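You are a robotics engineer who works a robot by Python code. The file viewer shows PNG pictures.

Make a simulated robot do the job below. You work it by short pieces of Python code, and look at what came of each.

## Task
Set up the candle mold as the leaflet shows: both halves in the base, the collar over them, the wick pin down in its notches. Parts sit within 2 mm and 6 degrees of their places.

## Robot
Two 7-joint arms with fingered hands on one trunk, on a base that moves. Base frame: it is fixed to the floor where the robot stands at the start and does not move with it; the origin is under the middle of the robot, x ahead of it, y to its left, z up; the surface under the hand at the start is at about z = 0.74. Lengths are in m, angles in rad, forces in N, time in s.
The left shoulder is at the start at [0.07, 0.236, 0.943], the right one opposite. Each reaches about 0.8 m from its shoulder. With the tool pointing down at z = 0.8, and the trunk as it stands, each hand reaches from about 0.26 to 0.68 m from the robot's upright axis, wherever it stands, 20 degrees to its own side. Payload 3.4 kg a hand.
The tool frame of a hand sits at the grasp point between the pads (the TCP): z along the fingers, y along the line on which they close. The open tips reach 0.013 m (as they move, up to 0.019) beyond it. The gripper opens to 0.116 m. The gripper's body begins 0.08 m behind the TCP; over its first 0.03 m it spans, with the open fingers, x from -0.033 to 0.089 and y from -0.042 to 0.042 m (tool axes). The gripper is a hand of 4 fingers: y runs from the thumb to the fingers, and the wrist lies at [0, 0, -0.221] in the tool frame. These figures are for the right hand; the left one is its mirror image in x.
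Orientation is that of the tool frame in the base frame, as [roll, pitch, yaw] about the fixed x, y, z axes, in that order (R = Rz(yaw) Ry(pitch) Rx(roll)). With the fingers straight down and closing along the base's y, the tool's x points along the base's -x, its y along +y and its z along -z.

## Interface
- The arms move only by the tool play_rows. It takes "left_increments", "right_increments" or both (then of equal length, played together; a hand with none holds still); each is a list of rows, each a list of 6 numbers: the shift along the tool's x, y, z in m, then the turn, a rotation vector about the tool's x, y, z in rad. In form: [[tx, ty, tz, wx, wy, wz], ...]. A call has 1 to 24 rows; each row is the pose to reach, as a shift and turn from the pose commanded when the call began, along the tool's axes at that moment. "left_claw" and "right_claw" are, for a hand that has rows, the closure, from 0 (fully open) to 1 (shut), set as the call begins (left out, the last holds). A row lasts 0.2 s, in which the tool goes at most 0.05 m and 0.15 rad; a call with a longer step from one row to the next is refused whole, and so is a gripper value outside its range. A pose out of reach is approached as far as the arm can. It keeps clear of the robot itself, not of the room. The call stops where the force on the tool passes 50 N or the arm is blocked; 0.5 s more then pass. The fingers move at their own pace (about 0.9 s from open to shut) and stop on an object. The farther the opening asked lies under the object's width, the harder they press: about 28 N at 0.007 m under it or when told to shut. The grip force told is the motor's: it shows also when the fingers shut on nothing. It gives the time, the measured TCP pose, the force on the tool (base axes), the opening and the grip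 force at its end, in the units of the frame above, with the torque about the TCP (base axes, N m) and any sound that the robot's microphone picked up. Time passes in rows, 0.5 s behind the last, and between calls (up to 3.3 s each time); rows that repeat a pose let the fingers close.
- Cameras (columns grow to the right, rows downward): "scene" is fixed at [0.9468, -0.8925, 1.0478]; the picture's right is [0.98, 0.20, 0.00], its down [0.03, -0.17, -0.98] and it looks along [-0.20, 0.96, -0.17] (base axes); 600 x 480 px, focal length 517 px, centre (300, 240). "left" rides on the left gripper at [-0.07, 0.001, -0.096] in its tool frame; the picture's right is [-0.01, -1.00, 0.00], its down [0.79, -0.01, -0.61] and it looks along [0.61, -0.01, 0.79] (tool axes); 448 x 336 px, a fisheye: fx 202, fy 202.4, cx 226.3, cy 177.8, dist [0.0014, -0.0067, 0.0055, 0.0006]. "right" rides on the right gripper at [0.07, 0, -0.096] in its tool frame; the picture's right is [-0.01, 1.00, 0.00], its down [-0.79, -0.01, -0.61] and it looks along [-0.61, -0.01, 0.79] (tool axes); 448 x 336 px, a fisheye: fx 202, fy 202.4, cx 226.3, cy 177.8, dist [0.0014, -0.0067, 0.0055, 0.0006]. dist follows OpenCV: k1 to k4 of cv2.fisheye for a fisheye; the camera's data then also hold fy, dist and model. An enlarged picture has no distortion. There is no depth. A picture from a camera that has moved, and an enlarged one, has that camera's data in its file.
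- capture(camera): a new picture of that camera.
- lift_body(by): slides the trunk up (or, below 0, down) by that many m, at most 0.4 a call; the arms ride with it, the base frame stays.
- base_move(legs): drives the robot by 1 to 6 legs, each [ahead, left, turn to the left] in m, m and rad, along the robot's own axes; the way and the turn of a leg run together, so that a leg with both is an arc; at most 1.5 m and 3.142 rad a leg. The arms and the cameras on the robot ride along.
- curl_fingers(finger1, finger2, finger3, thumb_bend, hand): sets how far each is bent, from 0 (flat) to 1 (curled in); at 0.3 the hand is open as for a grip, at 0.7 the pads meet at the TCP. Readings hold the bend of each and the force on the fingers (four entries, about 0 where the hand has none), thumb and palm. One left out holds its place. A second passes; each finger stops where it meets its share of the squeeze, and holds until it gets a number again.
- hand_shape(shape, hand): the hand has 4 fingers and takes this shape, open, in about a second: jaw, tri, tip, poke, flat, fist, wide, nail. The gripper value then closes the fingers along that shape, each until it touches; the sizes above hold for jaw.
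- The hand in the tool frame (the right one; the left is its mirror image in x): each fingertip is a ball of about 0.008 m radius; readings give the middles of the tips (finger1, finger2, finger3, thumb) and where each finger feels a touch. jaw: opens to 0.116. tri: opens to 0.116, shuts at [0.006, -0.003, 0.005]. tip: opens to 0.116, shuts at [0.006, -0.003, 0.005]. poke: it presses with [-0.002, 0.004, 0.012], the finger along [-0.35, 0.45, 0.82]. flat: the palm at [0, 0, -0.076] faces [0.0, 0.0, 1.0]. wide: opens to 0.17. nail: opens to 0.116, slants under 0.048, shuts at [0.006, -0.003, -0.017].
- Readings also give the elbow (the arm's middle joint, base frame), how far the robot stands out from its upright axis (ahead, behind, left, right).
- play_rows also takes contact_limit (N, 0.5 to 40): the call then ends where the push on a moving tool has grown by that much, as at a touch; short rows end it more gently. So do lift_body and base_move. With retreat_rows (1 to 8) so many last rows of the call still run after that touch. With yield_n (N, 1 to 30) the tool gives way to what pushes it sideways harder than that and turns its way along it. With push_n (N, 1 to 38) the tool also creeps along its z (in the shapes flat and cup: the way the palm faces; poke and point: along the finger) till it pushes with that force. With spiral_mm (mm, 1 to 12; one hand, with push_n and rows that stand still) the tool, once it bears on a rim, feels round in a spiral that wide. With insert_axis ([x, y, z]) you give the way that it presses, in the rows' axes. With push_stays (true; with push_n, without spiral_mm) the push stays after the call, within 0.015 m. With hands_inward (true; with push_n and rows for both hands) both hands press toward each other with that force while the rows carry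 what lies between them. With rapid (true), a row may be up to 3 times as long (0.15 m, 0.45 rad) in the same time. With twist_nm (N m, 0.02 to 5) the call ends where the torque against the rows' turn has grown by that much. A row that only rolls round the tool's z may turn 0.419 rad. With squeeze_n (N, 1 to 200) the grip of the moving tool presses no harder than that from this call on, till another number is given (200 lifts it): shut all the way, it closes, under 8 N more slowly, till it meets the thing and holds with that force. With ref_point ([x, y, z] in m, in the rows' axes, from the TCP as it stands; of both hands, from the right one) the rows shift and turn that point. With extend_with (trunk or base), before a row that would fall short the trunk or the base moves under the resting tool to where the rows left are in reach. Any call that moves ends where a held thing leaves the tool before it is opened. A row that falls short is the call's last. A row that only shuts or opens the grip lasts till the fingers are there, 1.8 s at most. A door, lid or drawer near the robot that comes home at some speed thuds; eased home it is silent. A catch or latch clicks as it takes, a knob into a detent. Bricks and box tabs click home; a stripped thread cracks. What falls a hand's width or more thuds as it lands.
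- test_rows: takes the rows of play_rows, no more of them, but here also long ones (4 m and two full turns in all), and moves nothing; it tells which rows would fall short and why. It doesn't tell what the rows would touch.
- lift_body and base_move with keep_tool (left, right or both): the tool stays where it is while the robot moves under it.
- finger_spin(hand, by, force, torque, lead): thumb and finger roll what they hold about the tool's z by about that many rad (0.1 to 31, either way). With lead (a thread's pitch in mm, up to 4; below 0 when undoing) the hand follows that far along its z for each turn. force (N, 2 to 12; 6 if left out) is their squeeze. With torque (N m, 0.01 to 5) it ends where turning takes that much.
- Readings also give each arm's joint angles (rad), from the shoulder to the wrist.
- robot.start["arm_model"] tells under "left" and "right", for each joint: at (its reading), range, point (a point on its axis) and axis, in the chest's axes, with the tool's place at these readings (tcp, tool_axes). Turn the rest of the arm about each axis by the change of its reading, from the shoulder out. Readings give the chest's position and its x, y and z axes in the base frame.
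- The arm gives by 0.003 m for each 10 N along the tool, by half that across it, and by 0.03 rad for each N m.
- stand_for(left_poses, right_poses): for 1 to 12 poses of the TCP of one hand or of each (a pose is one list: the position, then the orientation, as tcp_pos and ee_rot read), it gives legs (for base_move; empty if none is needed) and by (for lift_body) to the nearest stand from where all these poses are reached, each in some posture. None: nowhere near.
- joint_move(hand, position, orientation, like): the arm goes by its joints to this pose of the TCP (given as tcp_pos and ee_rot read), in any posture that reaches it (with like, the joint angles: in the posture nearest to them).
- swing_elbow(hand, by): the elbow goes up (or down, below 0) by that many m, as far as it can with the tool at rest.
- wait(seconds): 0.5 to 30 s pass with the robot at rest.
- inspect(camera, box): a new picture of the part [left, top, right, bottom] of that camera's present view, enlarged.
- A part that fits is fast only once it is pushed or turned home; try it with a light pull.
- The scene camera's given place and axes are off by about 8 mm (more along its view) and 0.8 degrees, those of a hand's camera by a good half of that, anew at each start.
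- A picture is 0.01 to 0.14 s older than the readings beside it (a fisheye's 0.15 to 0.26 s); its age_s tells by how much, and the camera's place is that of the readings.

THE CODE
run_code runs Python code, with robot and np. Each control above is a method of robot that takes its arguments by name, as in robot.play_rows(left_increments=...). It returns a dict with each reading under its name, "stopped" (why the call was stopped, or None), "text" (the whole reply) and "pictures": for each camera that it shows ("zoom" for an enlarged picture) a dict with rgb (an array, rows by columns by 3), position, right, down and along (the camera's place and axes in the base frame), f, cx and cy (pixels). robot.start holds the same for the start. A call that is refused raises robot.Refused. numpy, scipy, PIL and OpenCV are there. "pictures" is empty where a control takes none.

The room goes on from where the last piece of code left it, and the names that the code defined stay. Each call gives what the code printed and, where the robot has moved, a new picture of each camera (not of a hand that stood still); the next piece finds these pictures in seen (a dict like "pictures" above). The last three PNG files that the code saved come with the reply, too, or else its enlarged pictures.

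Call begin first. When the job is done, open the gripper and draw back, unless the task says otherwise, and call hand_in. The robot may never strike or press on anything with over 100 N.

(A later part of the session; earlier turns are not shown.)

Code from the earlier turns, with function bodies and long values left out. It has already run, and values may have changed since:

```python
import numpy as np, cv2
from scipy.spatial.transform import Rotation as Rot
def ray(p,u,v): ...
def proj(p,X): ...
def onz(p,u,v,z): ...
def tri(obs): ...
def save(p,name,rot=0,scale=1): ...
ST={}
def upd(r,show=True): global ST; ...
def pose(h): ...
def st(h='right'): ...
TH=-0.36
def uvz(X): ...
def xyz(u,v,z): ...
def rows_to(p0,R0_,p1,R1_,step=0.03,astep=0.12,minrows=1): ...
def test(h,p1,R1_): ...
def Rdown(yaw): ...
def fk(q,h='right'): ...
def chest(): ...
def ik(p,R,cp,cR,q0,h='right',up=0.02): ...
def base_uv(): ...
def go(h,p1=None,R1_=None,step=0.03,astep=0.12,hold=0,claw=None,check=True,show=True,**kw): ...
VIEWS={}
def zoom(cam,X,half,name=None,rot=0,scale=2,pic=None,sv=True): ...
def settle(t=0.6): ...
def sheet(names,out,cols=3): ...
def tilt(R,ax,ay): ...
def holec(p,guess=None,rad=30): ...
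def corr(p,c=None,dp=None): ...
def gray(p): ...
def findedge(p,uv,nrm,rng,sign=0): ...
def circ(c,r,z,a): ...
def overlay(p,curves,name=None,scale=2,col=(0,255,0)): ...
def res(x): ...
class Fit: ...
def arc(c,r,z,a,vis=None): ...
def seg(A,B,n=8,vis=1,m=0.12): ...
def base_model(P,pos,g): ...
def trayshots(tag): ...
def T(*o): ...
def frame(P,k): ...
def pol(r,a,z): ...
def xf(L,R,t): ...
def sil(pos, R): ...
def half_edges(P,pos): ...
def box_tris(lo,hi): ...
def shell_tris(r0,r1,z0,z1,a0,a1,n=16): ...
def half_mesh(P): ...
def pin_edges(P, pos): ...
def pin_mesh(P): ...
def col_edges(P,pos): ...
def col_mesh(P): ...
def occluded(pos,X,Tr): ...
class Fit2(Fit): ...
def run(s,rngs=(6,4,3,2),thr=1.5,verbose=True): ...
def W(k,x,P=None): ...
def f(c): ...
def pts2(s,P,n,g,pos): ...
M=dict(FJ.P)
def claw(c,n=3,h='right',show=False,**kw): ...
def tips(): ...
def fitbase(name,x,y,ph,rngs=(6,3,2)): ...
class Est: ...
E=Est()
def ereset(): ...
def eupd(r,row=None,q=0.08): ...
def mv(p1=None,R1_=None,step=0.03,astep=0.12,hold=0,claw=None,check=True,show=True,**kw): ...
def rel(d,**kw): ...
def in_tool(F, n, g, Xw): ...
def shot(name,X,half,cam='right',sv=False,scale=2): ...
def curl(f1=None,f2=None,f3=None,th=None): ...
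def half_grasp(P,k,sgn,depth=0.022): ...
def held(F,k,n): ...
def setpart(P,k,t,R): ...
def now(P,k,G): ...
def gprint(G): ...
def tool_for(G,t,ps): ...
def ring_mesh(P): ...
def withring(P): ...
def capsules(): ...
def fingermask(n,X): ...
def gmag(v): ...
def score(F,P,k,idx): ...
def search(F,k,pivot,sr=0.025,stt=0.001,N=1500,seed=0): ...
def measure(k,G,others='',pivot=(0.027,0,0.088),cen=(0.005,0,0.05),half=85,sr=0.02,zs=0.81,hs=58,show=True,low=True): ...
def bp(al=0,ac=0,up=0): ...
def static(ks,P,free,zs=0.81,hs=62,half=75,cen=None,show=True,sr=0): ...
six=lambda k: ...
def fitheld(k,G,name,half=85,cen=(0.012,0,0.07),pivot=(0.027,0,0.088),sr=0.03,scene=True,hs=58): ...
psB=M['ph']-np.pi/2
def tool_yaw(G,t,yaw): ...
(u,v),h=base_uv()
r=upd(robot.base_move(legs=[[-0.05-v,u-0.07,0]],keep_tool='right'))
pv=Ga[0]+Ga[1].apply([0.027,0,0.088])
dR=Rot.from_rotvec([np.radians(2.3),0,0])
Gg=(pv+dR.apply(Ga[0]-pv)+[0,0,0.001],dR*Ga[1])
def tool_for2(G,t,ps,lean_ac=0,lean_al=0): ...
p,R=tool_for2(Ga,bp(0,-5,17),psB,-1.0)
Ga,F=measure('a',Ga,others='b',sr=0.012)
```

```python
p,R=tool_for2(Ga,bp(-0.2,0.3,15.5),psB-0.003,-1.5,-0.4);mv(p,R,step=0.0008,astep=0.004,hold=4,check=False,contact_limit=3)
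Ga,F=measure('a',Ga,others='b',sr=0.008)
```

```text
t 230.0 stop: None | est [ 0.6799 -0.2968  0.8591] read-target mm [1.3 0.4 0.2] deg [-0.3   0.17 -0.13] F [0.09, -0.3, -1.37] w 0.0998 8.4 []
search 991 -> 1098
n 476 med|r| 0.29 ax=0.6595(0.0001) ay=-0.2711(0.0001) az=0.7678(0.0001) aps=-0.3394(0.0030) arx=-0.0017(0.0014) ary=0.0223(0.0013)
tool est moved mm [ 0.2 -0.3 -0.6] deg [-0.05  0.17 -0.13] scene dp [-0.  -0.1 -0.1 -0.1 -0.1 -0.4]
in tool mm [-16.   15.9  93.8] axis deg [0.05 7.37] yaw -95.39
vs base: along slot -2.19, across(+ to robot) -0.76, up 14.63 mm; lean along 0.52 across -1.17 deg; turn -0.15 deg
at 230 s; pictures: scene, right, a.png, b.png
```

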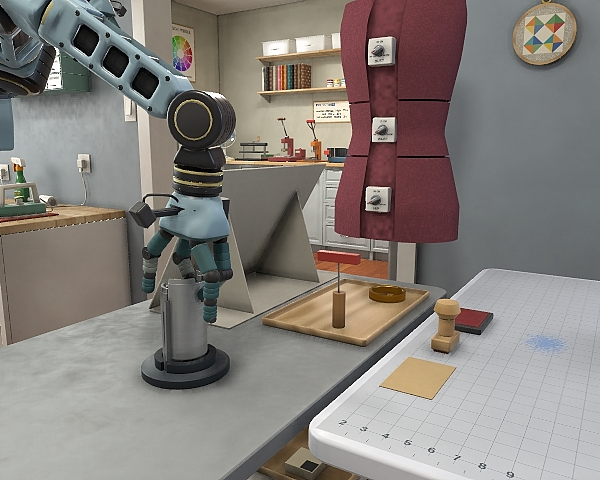

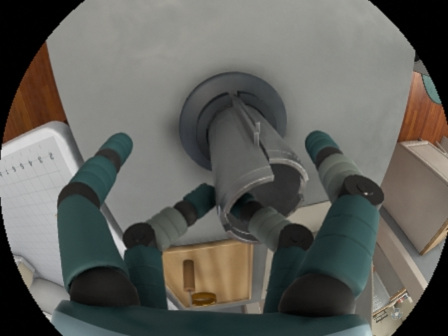

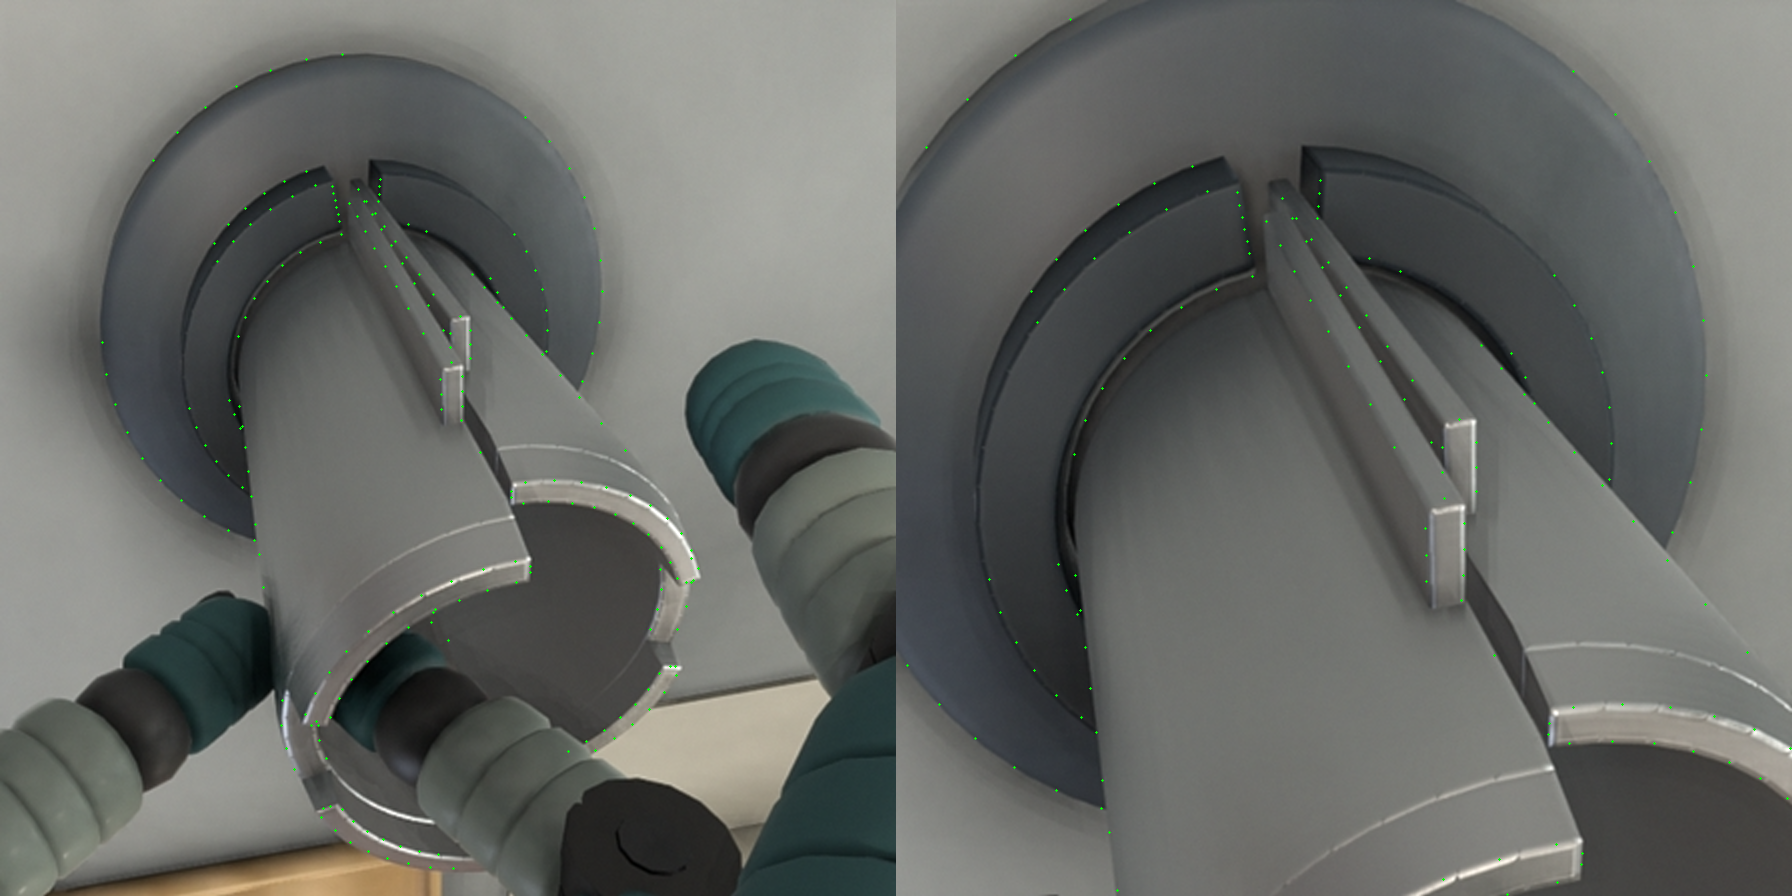

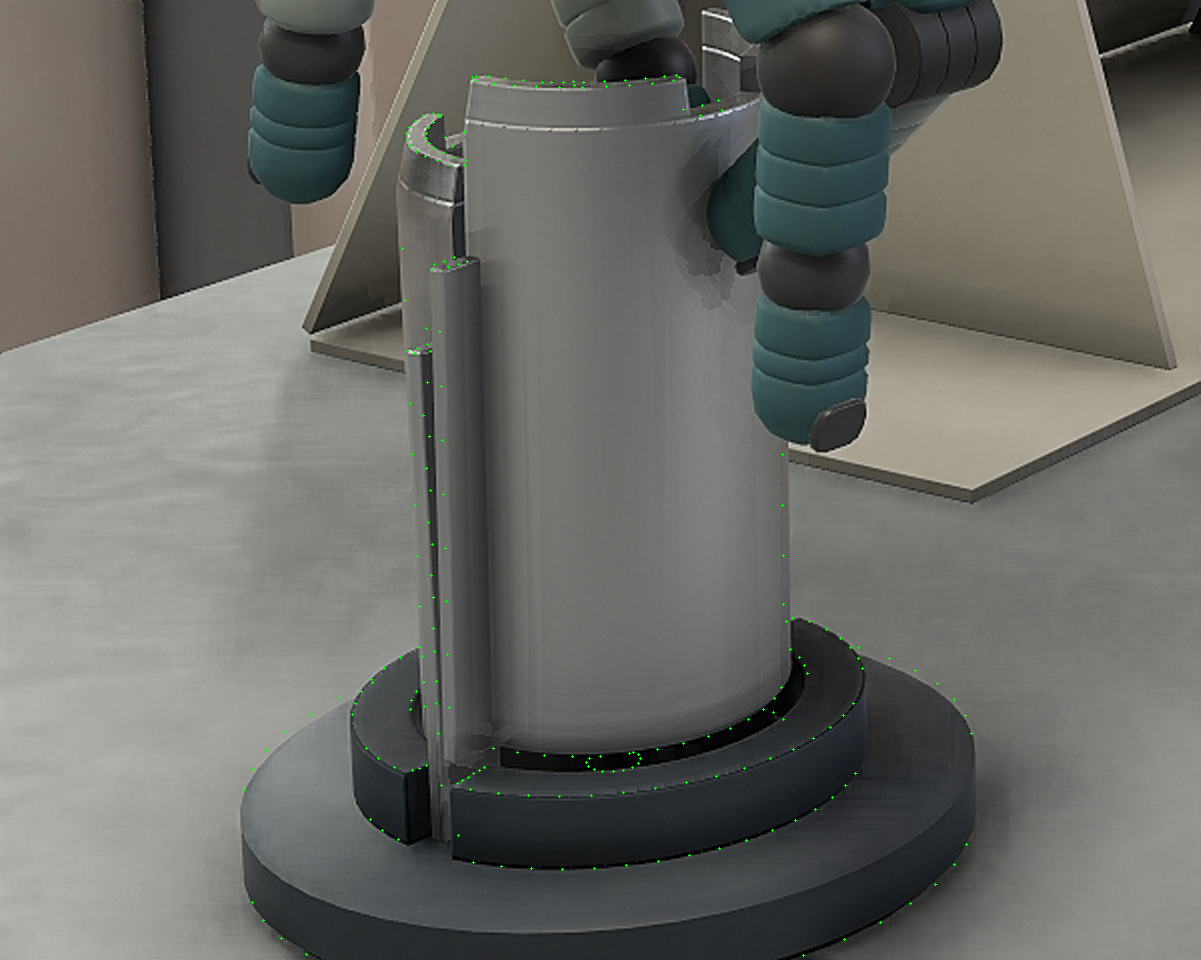

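```python
def mkG(t,ax,yaw):
    z=np.radians(ax);z=np.r_[z,-np.sqrt(1-z@z)];x=np.array([np.cos(np.radians(yaw)),np.sin(np.radians(yaw)),0]);x[2]=-(x[:2]@z[:2])/z[2];x/=np.linalg.norm(x)
    return np.array(t)/1000,Rot.from_matrix(np.c_[x,np.cross(z,x),z])
Gp=mkG([-17.6,16.9,93.7],np.array([0.78,6.82]),-95.23);gprint(Gp)
Ga,F=measure('a',Gp,others='b',sr=0)
```

```text
in tool mm [-17.6  16.9  93.7] axis deg [0.78 6.82] yaw -95.23
n 502 med|r| 0.28 ax=0.6598(0.0001) ay=-0.2690(0.0001) az=0.7678(0.0001) aps=-0.3462(0.0027) arx=0.0141(0.0015) ary=0.0213(0.0012)
tool est moved mm [0. 0. 0.] deg [-0.    0.01 -0.04] scene dp [-0.1  0.1  0.1 -0.1 -0.1 -0.3]
in tool mm [-17.9  16.5  93.9] axis deg [0.9  7.05] yaw -95.05
vs base: along slot -0.15, across(+ to robot) -0.36, up 14.69 mm; lean along -0.36 across -1.42 deg; turn -0.54 deg
at 230 s; pictures: a.png, b.png
```

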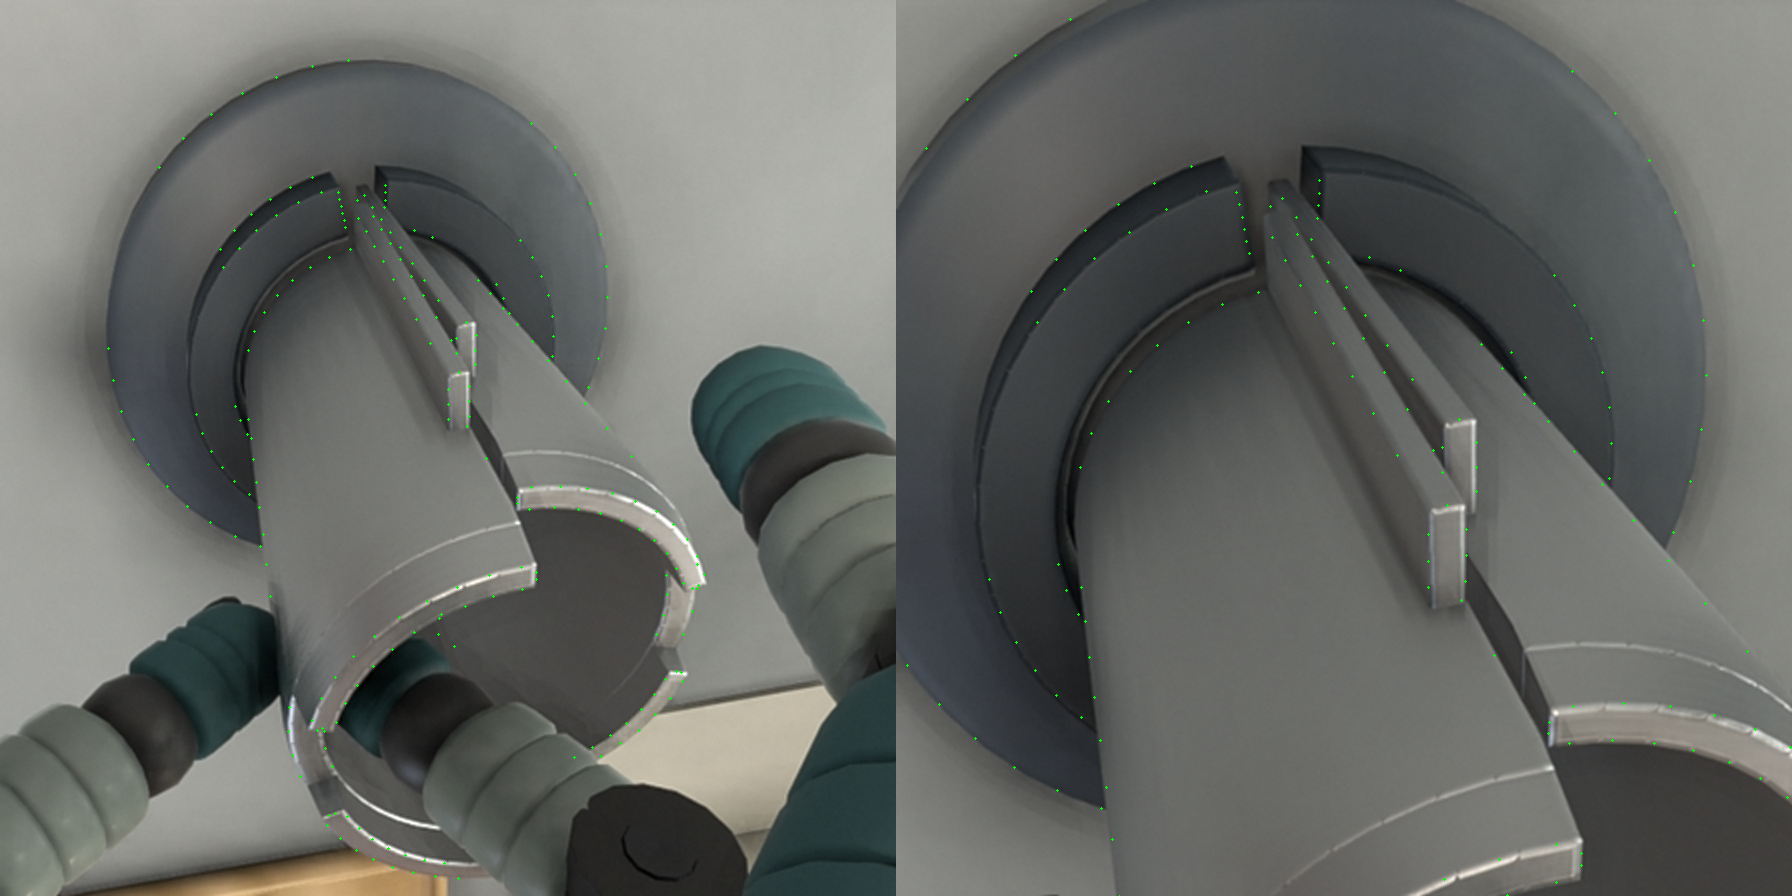

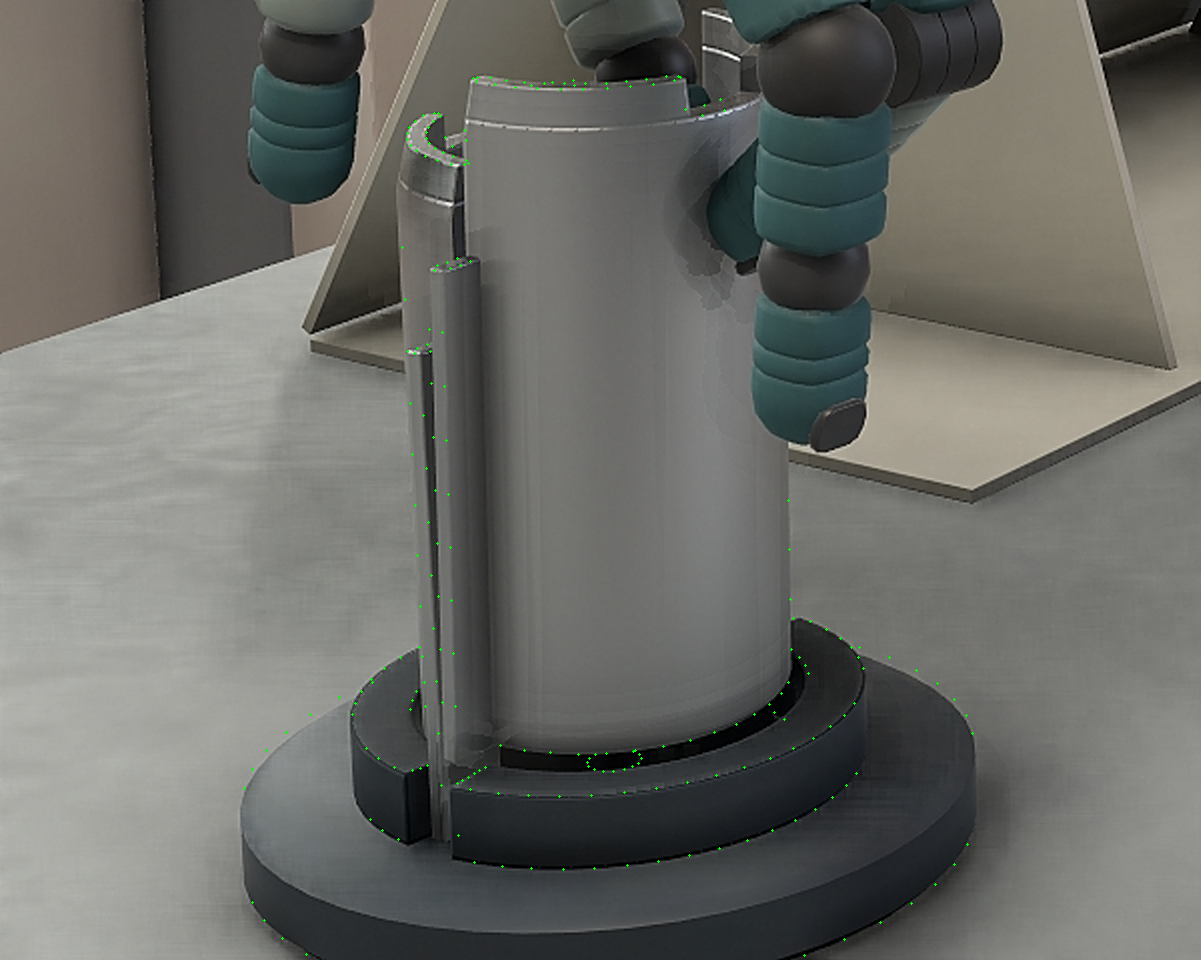

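```python
p,R=tool_for2(Ga,bp(-0.2,0.3,6),psB-0.005,-1.3,-0.4);mv(p,R,step=0.0008,astep=0.004,hold=4,check=False,contact_limit=3);tips()
Ga,F=measure('a',Ga,others='b',sr=0)
```

```text
t 233.1 stop: None | est [ 0.6794 -0.2969  0.8498] read-target mm [-0.6 -0.6  0.3] deg [-0.22  0.1  -0.19] F [0.38, -0.1, -1.19] w 0.0998 8.8 []
   w 0.0998 F 8.8 bend [0.36, 0.71, 0.71, 0.36] tips [[0.0195, 0.0569, 0.0052], [-0.0186, 0.0077, 0.0024], [-0.0191, -0.0071, 0.0014], [0.0186, -0.0571, 0.0057]] ff [0.0, 8.9, 8.8, 0.0, 0.1, 0.0]
n 470 med|r| 0.3 ax=0.6599(0.0001) ay=-0.2688(0.0001) az=0.7595(0.0001) aps=-0.3442(0.0028) arx=0.0099(0.0015) ary=0.0041(0.0012)
tool est moved mm [-0.6  0.6  0.6] deg [ 0.28  0.19 -0.11] scene dp [-0.   0.1  0.   0.1 -0.2 -0.7]
in tool mm [-17.8  14.6  94.1] axis deg [0.89 8.21] yaw -95.04
vs base: along slot 0.06, across(+ to robot) -0.39, up 6.38 mm; lean along -0.46 across -0.41 deg; turn -0.42 deg
at 233 s; pictures: scene, right, a.png, b.png
```

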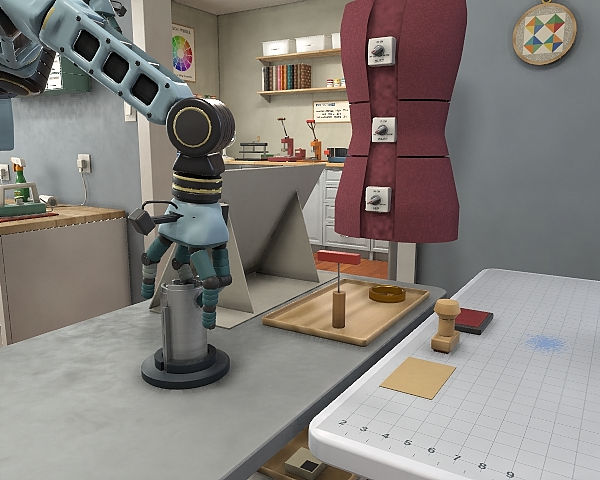

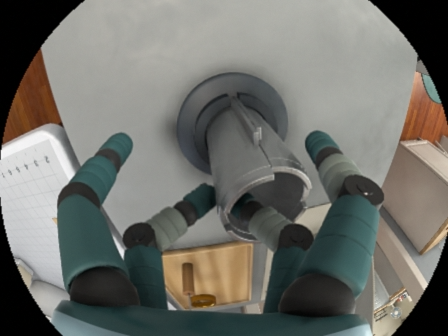

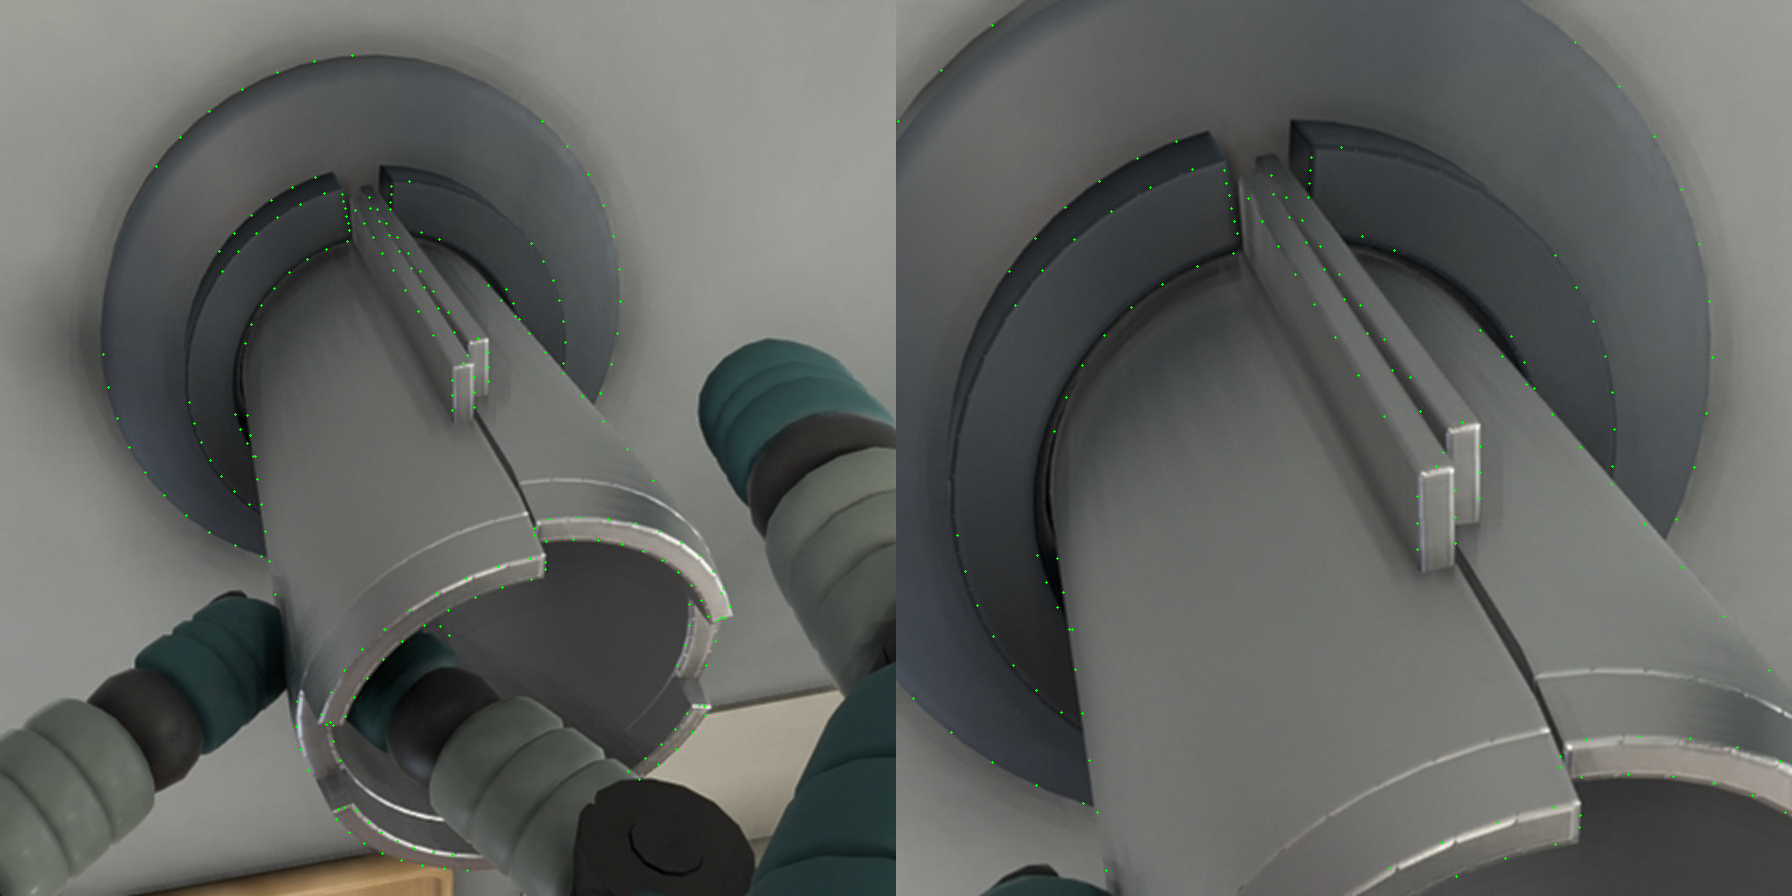

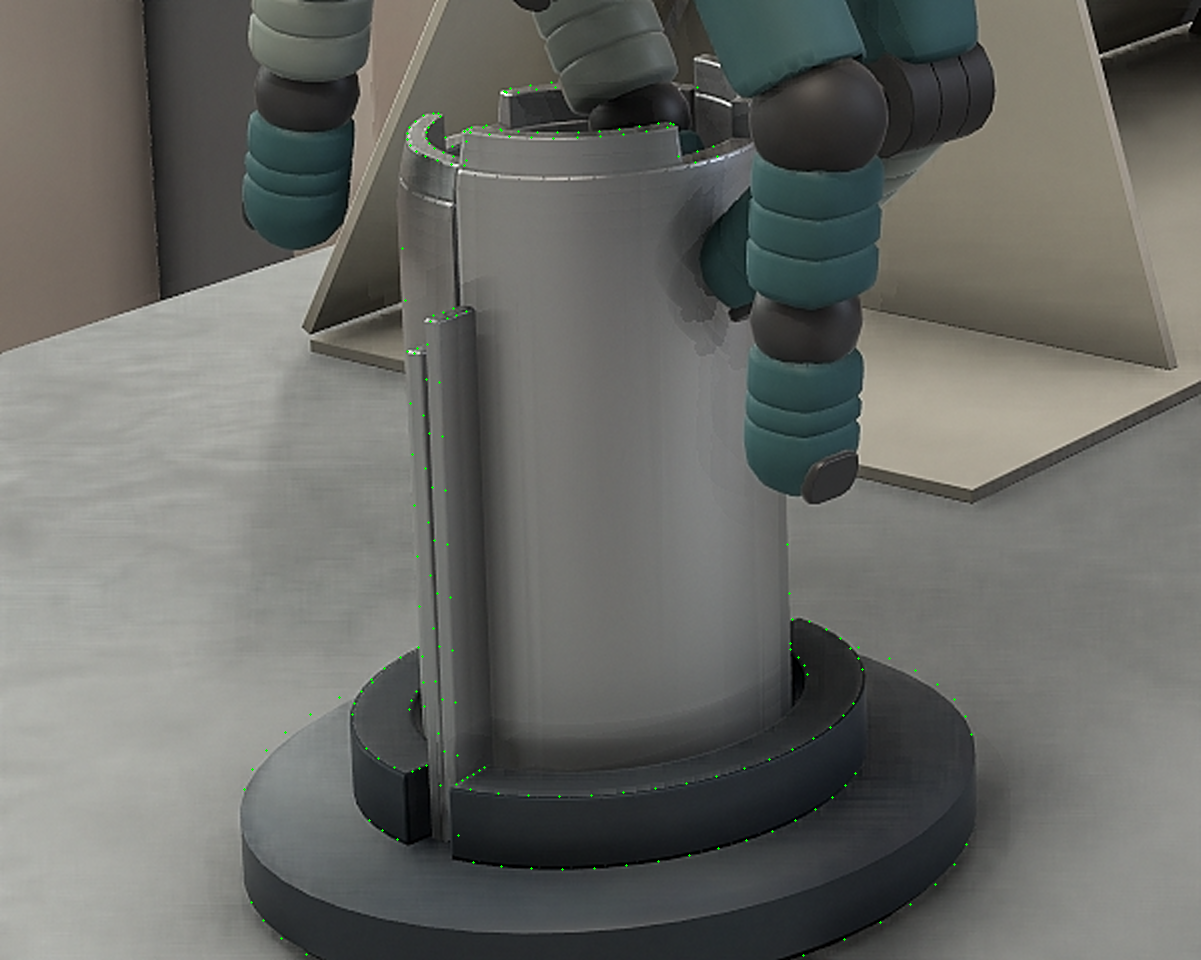

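```python
rel([0,0,-0.0072],step=0.0007,hold=4,check=False,contact_limit=3)
r=settle(1.0);print(r['right_mean force']);tips()
Ga,F=measure('a',Ga,others='b',sr=0,low=False)
```

```text
t 236.1 stop: stopped in row 12 (right hand): the force on the tool changed by as much as was asked; the commanded pose now lies on the row's line, as far along as the tool got | est [ 0.6788 -0.2959  0.8443] read-target mm [-0.   0.4  1.1] deg [-0.42 -0.13 -0.06] F [1.2, 0.0, 1.1] w 0.0998 9.4 []
[0.24, -0.81, 0.02]
   w 0.0998 F 9.5 bend [0.36, 0.71, 0.71, 0.36] tips [[0.0195, 0.0569, 0.0052], [-0.0186, 0.0077, 0.0024], [-0.0191, -0.0071, 0.0014], [0.0186, -0.0571, 0.0057]] ff [0.0, 9.3, 9.6, 0.0, 0.0, 0.0]
n 353 med|r| 0.31 ax=0.6598(0.0002) ay=-0.2697(0.0003) az=0.7537(0.0002) aps=-0.3411(0.0039) arx=-0.0056(0.0033) ary=-0.0003(0.0019)
tool est moved mm [-0.4  0.3  0.4] deg [0.23 0.01 0.09] scene dp [-0.   0.1  0.1  0.1 -0.2 -0.5]
in tool mm [-16.8  14.   94. ] axis deg [0.31 8.62] yaw -95.19
vs base: along slot -0.75, across(+ to robot) -0.57, up 0.52 mm; lean along 0.30 across 0.12 deg; turn -0.25 deg
at 237 s; pictures: scene, right, a.png, b.png
```

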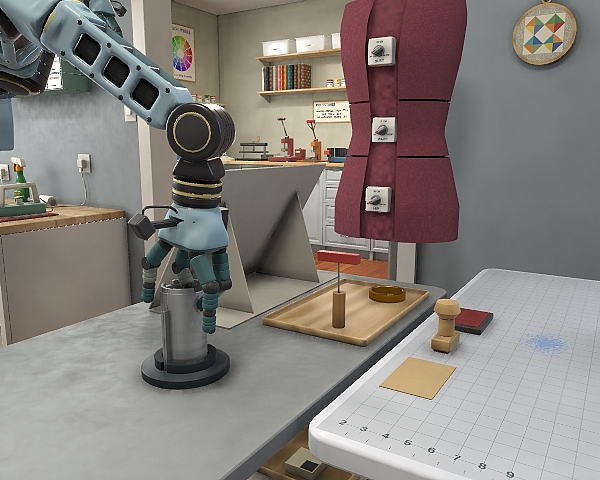

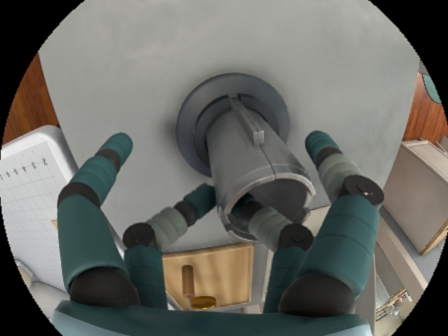

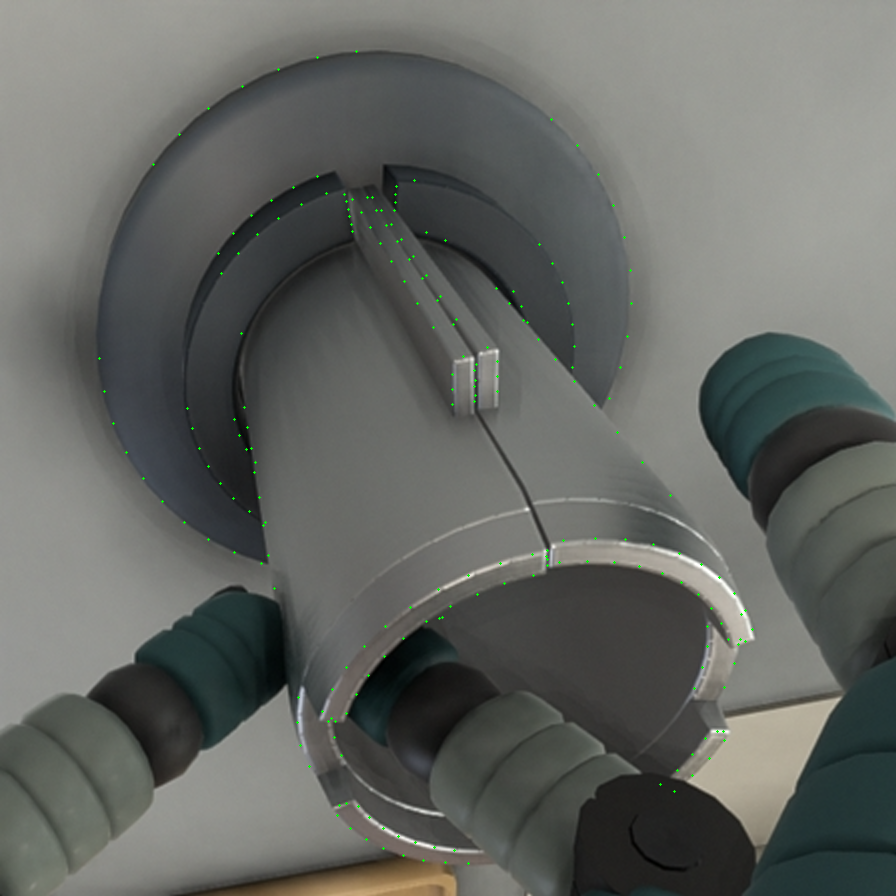

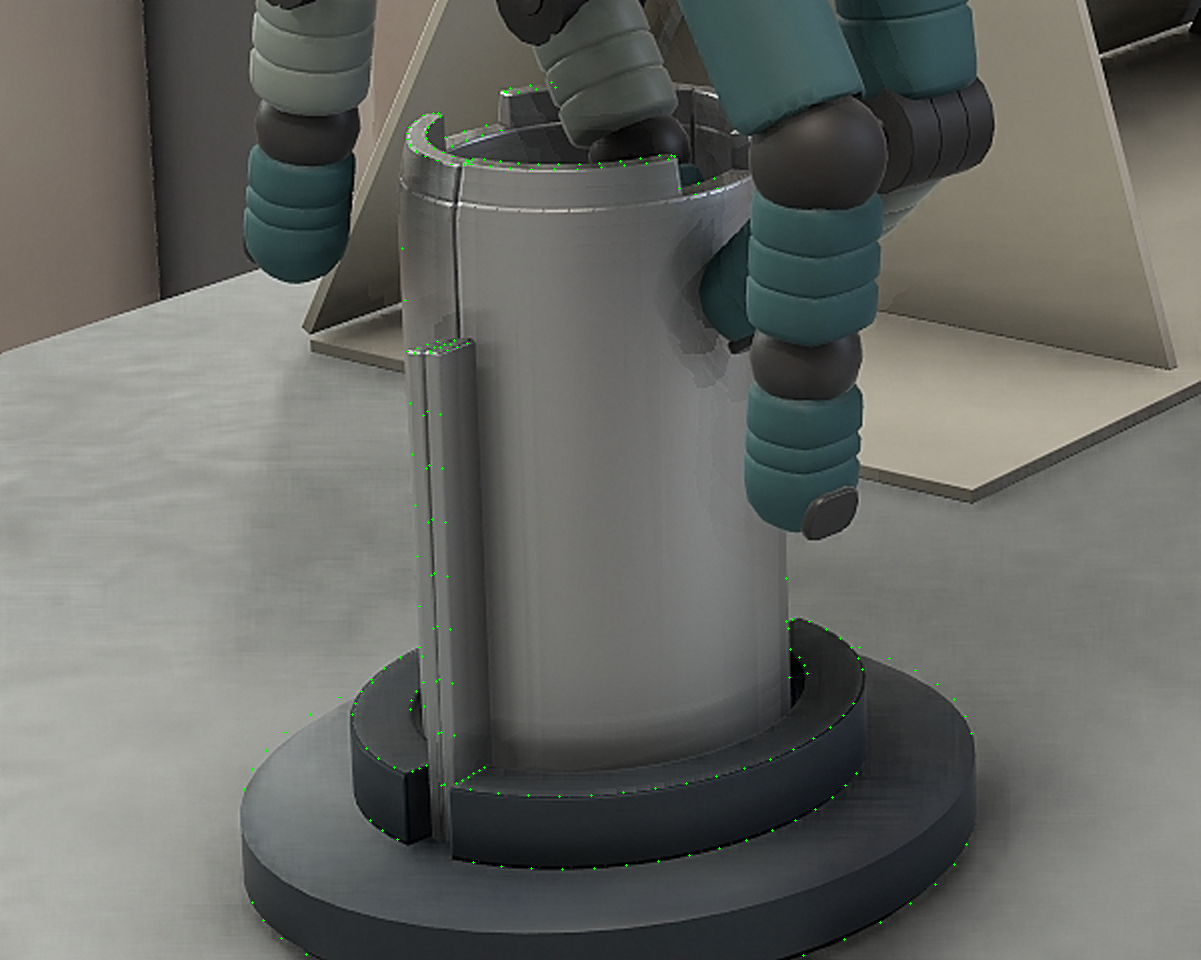

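```python
Pa=dict(F.P)
curl(None,0.675,0.675,None);r=curl(None,0.648,0.648,None);print(r['right_ft_force'])
rel([0,0,0.05],step=0.005,contact_limit=3)
mv(bp(-19,0,175),Rdown(M['ph']),step=0.01,astep=0.04,hold=2)
Pa.update(arx=0.,ary=0.,brx=0.,bry=0.)
F=static('ab',Pa,['ax','ay','az','aps','bx','by','bz','bps'],half=60)
```

```text
w 0.0998 F 0.1 bend [0.36, 0.67, 0.67, 0.36] tips [[0.0195, 0.0569, 0.0052], [-0.0192, 0.0128, 0.0051], [-0.0196, -0.012, 0.0038], [0.0186, -0.0571, 0.0057]] ff [0.0, 0.0, 0.0, 0.1, 0.0, 0.0]
   w 0.0998 F 0.1 bend [0.36, 0.64, 0.64, 0.36] tips [[0.0195, 0.0569, 0.0052], [-0.0187, 0.0154, 0.0048], [-0.0192, -0.0171, 0.005], [0.0186, -0.0571, 0.0057]] ff [0.0, 0.0, 0.0, 0.0, 0.0, 0.0]
[0.0, 0.3, 0.1]
t 242.5 stop: None | est [ 0.6785 -0.2957  0.8945] read-target mm [ 0.5 -0.6 -1. ] deg [-0.2   0.04 -0.09] F [0.2, 0.6, -0.1] w 0.0998 0.1 []
t 244.2 stop: None | est [ 0.6534 -0.2866  0.9278] read-target mm [ 0.7  0.5 -1.2] deg [-0.03 -0.09 -0.08] F [-0.53, 0.35, -0.05] w 0.0998 0.1 []
n 383 med|r| 0.28 ax=0.6594(0.0001) ay=-0.2693(0.0002) az=0.7536(0.0001) aps=-0.3365(0.0039) bx=0.6595(0.0001) by=-0.2694(0.0002) bz=0.7536(0.0001) bps=2.8049(0.0037)
a vs base: along -0.58, across -0.13, up 0.48 mm; lean along 0.00 across 0.00 deg; turn 0.01 deg
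b vs base: along -0.59, across -0.20, up 0.45 mm; lean along 0.00 across 0.00 deg; turn 0.00 deg
at 244 s; pictures: scene, right, a.png, b.png
```

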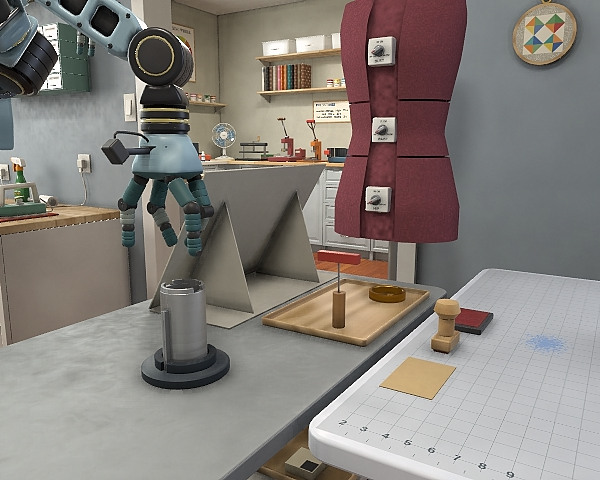

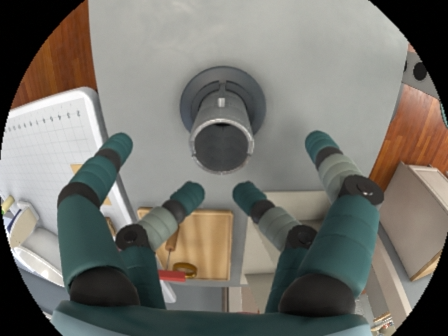

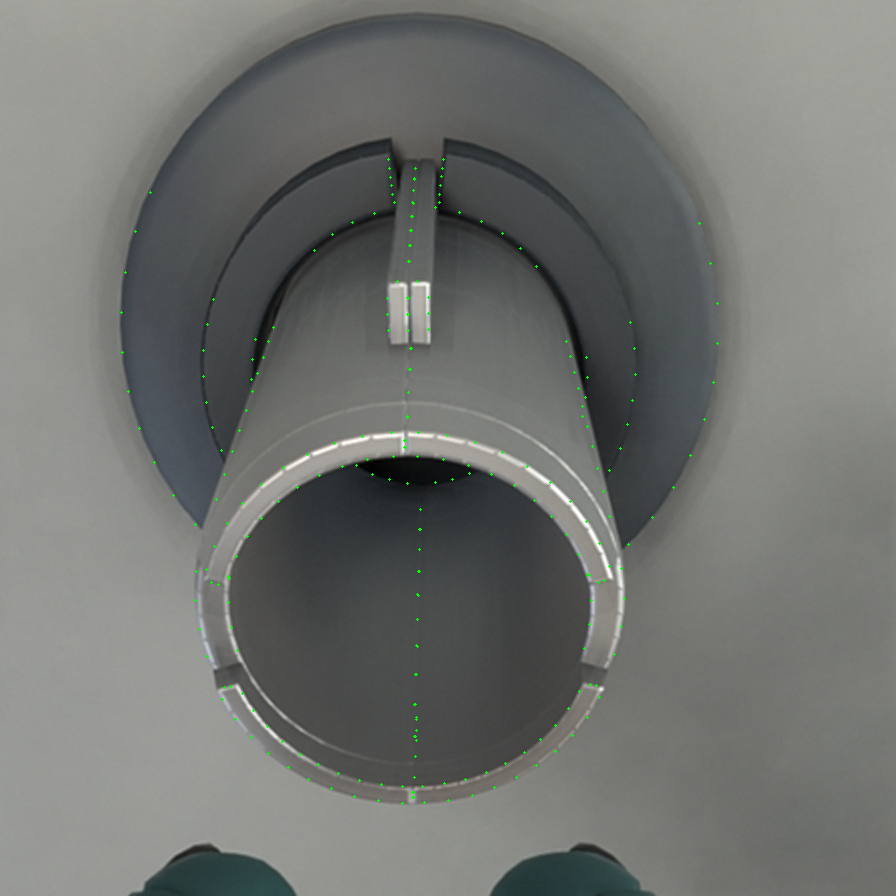

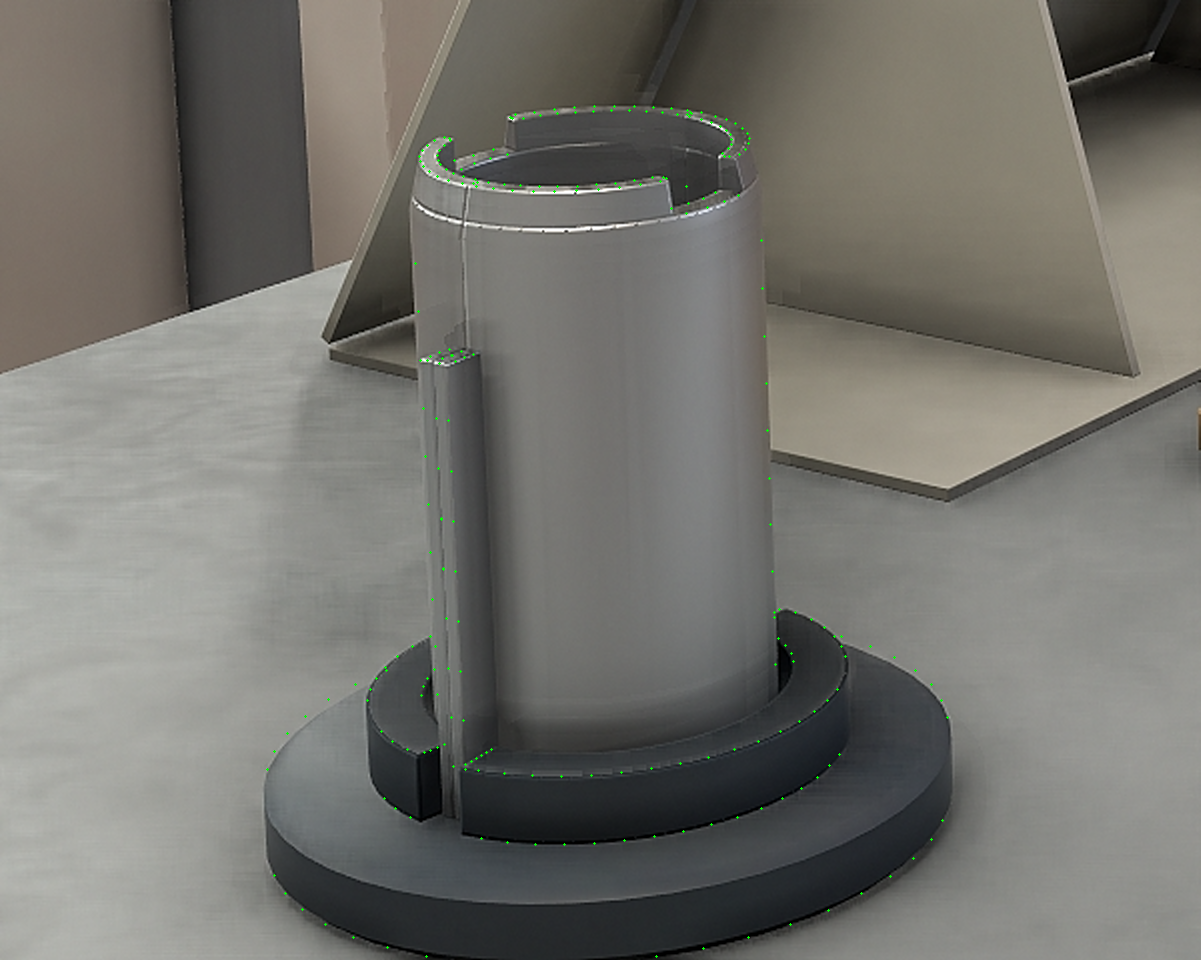

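```python
M.update({k:F.P[k] for k in six('a')+six('b')})
mv(xyz(0.775,0.03,0.97),Rdown(M['ph']))
r=upd(robot.hand_shape(shape='jaw',hand='right'));claw(0.3);tips()
Lc=robot.capture(camera='left')['pictures']['left'];save(Lc,'a.png',0,2)
st();print(uvz(np.array(ST['right_elbow'])),base_uv())
```

```text
t 245.6 stop: None | est [ 0.7358 -0.245   0.9702] read-target mm [-0.4 -0.2  0.7] deg [-0.1   0.07 -0.08] F [-0.1, 0.3, -1.1] w 0.0998 0.1 []
t 246.5 stopped: None
   w 0.0819 F 0.0 bend [0.43, 0.42, 0.43, 0.42] tips [[0.0195, 0.0484, 0.0048], [-0.019, 0.0486, 0.005], [-0.0189, -0.0478, 0.0052], [0.0177, -0.048, 0.0044]] ff [0.1, 0.0, 0.0, 0.0, 0.1, 0.0]
  tcp_pos [0.7356, -0.2452, 0.9706];  ee_rot [-3.14, 0.0, -1.909];  ft_force [-0.5, -0.1, 0.6];  torque [-0.02, 0.02, -0.01];  grip_width 0.0819;  grip_force 0.0;  finger forces [0.1, 0.0, 0.0, 0.0, 0.1, 0.0];  joint angles [0.876, 2.337, -1.552, 1.47, -1.012, 1.157, 0.564];  elbow [0.4546, -0.2853, 1.2998]; base [0.048, -0.0759, 1.202] chest [0.0522, -0.0689, 1.1901]
[ 0.526  -0.1069  1.2998] (array([ 0.0717, -0.0541]), 1.5619999999999998)
at 248 s; pictures: scene, right, a.png
```

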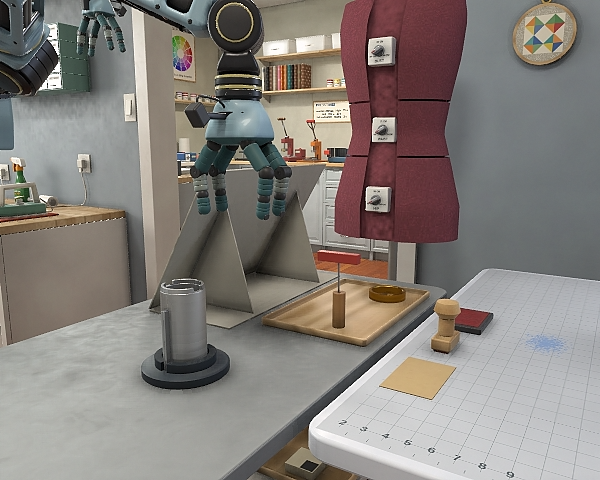

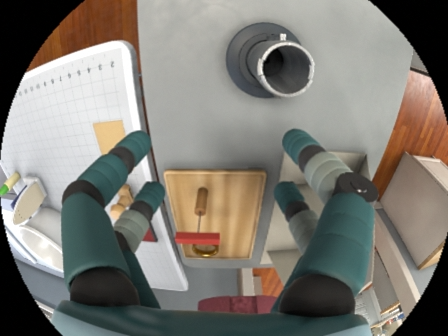

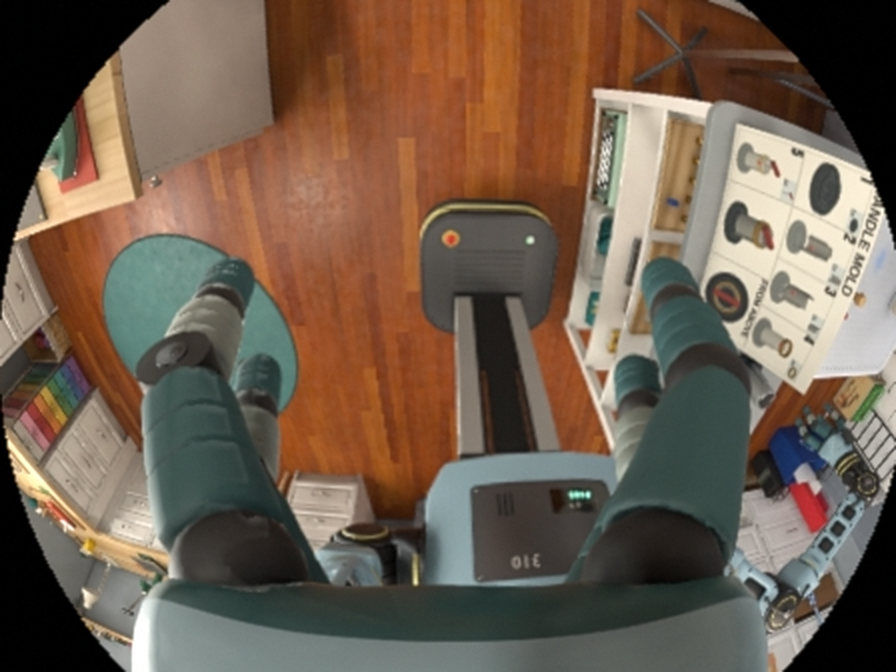

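```python
r=upd(robot.base_move(legs=[[0.03,-0.038,0],[0.28,0,0]]));ereset();print(base_uv(),uvz(E.p));st();print(uvz(np.array(ST['right_elbow'])))
def easel_clear(q=None):
    cp,cR=chest();t,Rt,pts=fk(np.array(ST['right_joint angles']) if q is None else q);pts=np.array([uvz(cp+cR@x) for x in pts]);best=9
    for a,b in [(1,3),(3,5)]:
        for s in np.linspace(0,1,30):
            x=pts[a]+(pts[b]-pts[a])*s;d=np.linalg.norm([x[0]-0.617,max(0.13-x[1],0,x[1]-0.53),x[2]-1.012]);best=min(best,d)
    return round(best,3)
print('axis to easel top',easel_clear())
C=np.array([M['cx'],M['cy'],0])
mv(C+[0,0,0.93],Rdown(M['ph']),step=0.02);print(uvz(np.array(ST['right_elbow'])),easel_clear())
mv(C+[0,0,0.85],Rdown(M['ph']),step=0.02,hold=2);print(uvz(np.array(ST['right_elbow'])),easel_clear());st()
shot('pc0',C+[0,0,0.752],70)
F=Fit2(M,['cx','cy','cz'],[('pc0','n')],'c','c',sig_t=0).run(rngs=(6,4,2),thr=2);F.show('pc0',name='a.png')
print({k:round(float(M[k]),4) for k in ['cx','cy','cz']})
```

```text
t 250.9 stopped: None
(array([0.1099, 0.2642]), 1.5630000000000002) [0.8148 0.34   0.9693]
  tcp_pos [0.8823, 0.0312, 0.9693];  ee_rot [-3.14, -0.002, -1.907];  ft_force [0.5, 0.4, -0.1];  torque [-0.02, 0.02, 0.0];  grip_width 0.0806;  grip_force 0.2;  finger forces [0.0, 0.0, 0.0, 0.1, 0.0, 0.1];  joint angles [0.876, 2.337, -1.55, 1.471, -1.012, 1.157, 0.565];  elbow [0.5962, -0.0135, 1.3004]; base [0.1959, 0.2086, 1.203] chest [0.1972, 0.2069, 1.1913]
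[0.5627 0.1974 1.3004]
axis to easel top 0.243
t 252.7 stop: None | est [0.9216 0.1203 0.9312] read-target mm [-0.  -0.7  2.1] deg [-0.08 -0.07 -0.14] F [0.0, 0.4, -0.9] w 0.0806 0.1 []
[0.5991 0.2595 1.2693] 0.221
t 254.1 stop: None | est [0.9215 0.1208 0.8499] read-target mm [-0.3  0.1 -0.2] deg [ 0.07  0.01 -0.14] F [0.59, -0.24, -0.7] w 0.0806 0.0 []
[0.6104 0.283  1.2364] 0.174
  tcp_pos [0.9213, 0.1208, 0.8498];  ee_rot [3.141, 0.001, -1.91];  ft_force [0.5, -0.4, -0.1];  torque [-0.04, 0.0, 0.0];  grip_width 0.0806;  grip_force 0.0;  finger forces [0.1, 0.1, 0.0, 0.2, 0.1, 0.1];  joint angles [0.757, 1.918, -1.583, 1.278, -1.0, 0.937, 0.71];  elbow [0.671, 0.0498, 1.2364]; base [0.1959, 0.2086, 1.203] chest [0.1976, 0.2075, 1.1915]
n 89 med|r| 0.02 cx=0.9217(0.0001) cy=0.1204(0.0001) cz=0.7427(0.0002)
{'cx': 0.9216, 'cy': 0.1207, 'cz': 0.7446}
at 254 s; pictures: scene, right, left, a.png
```

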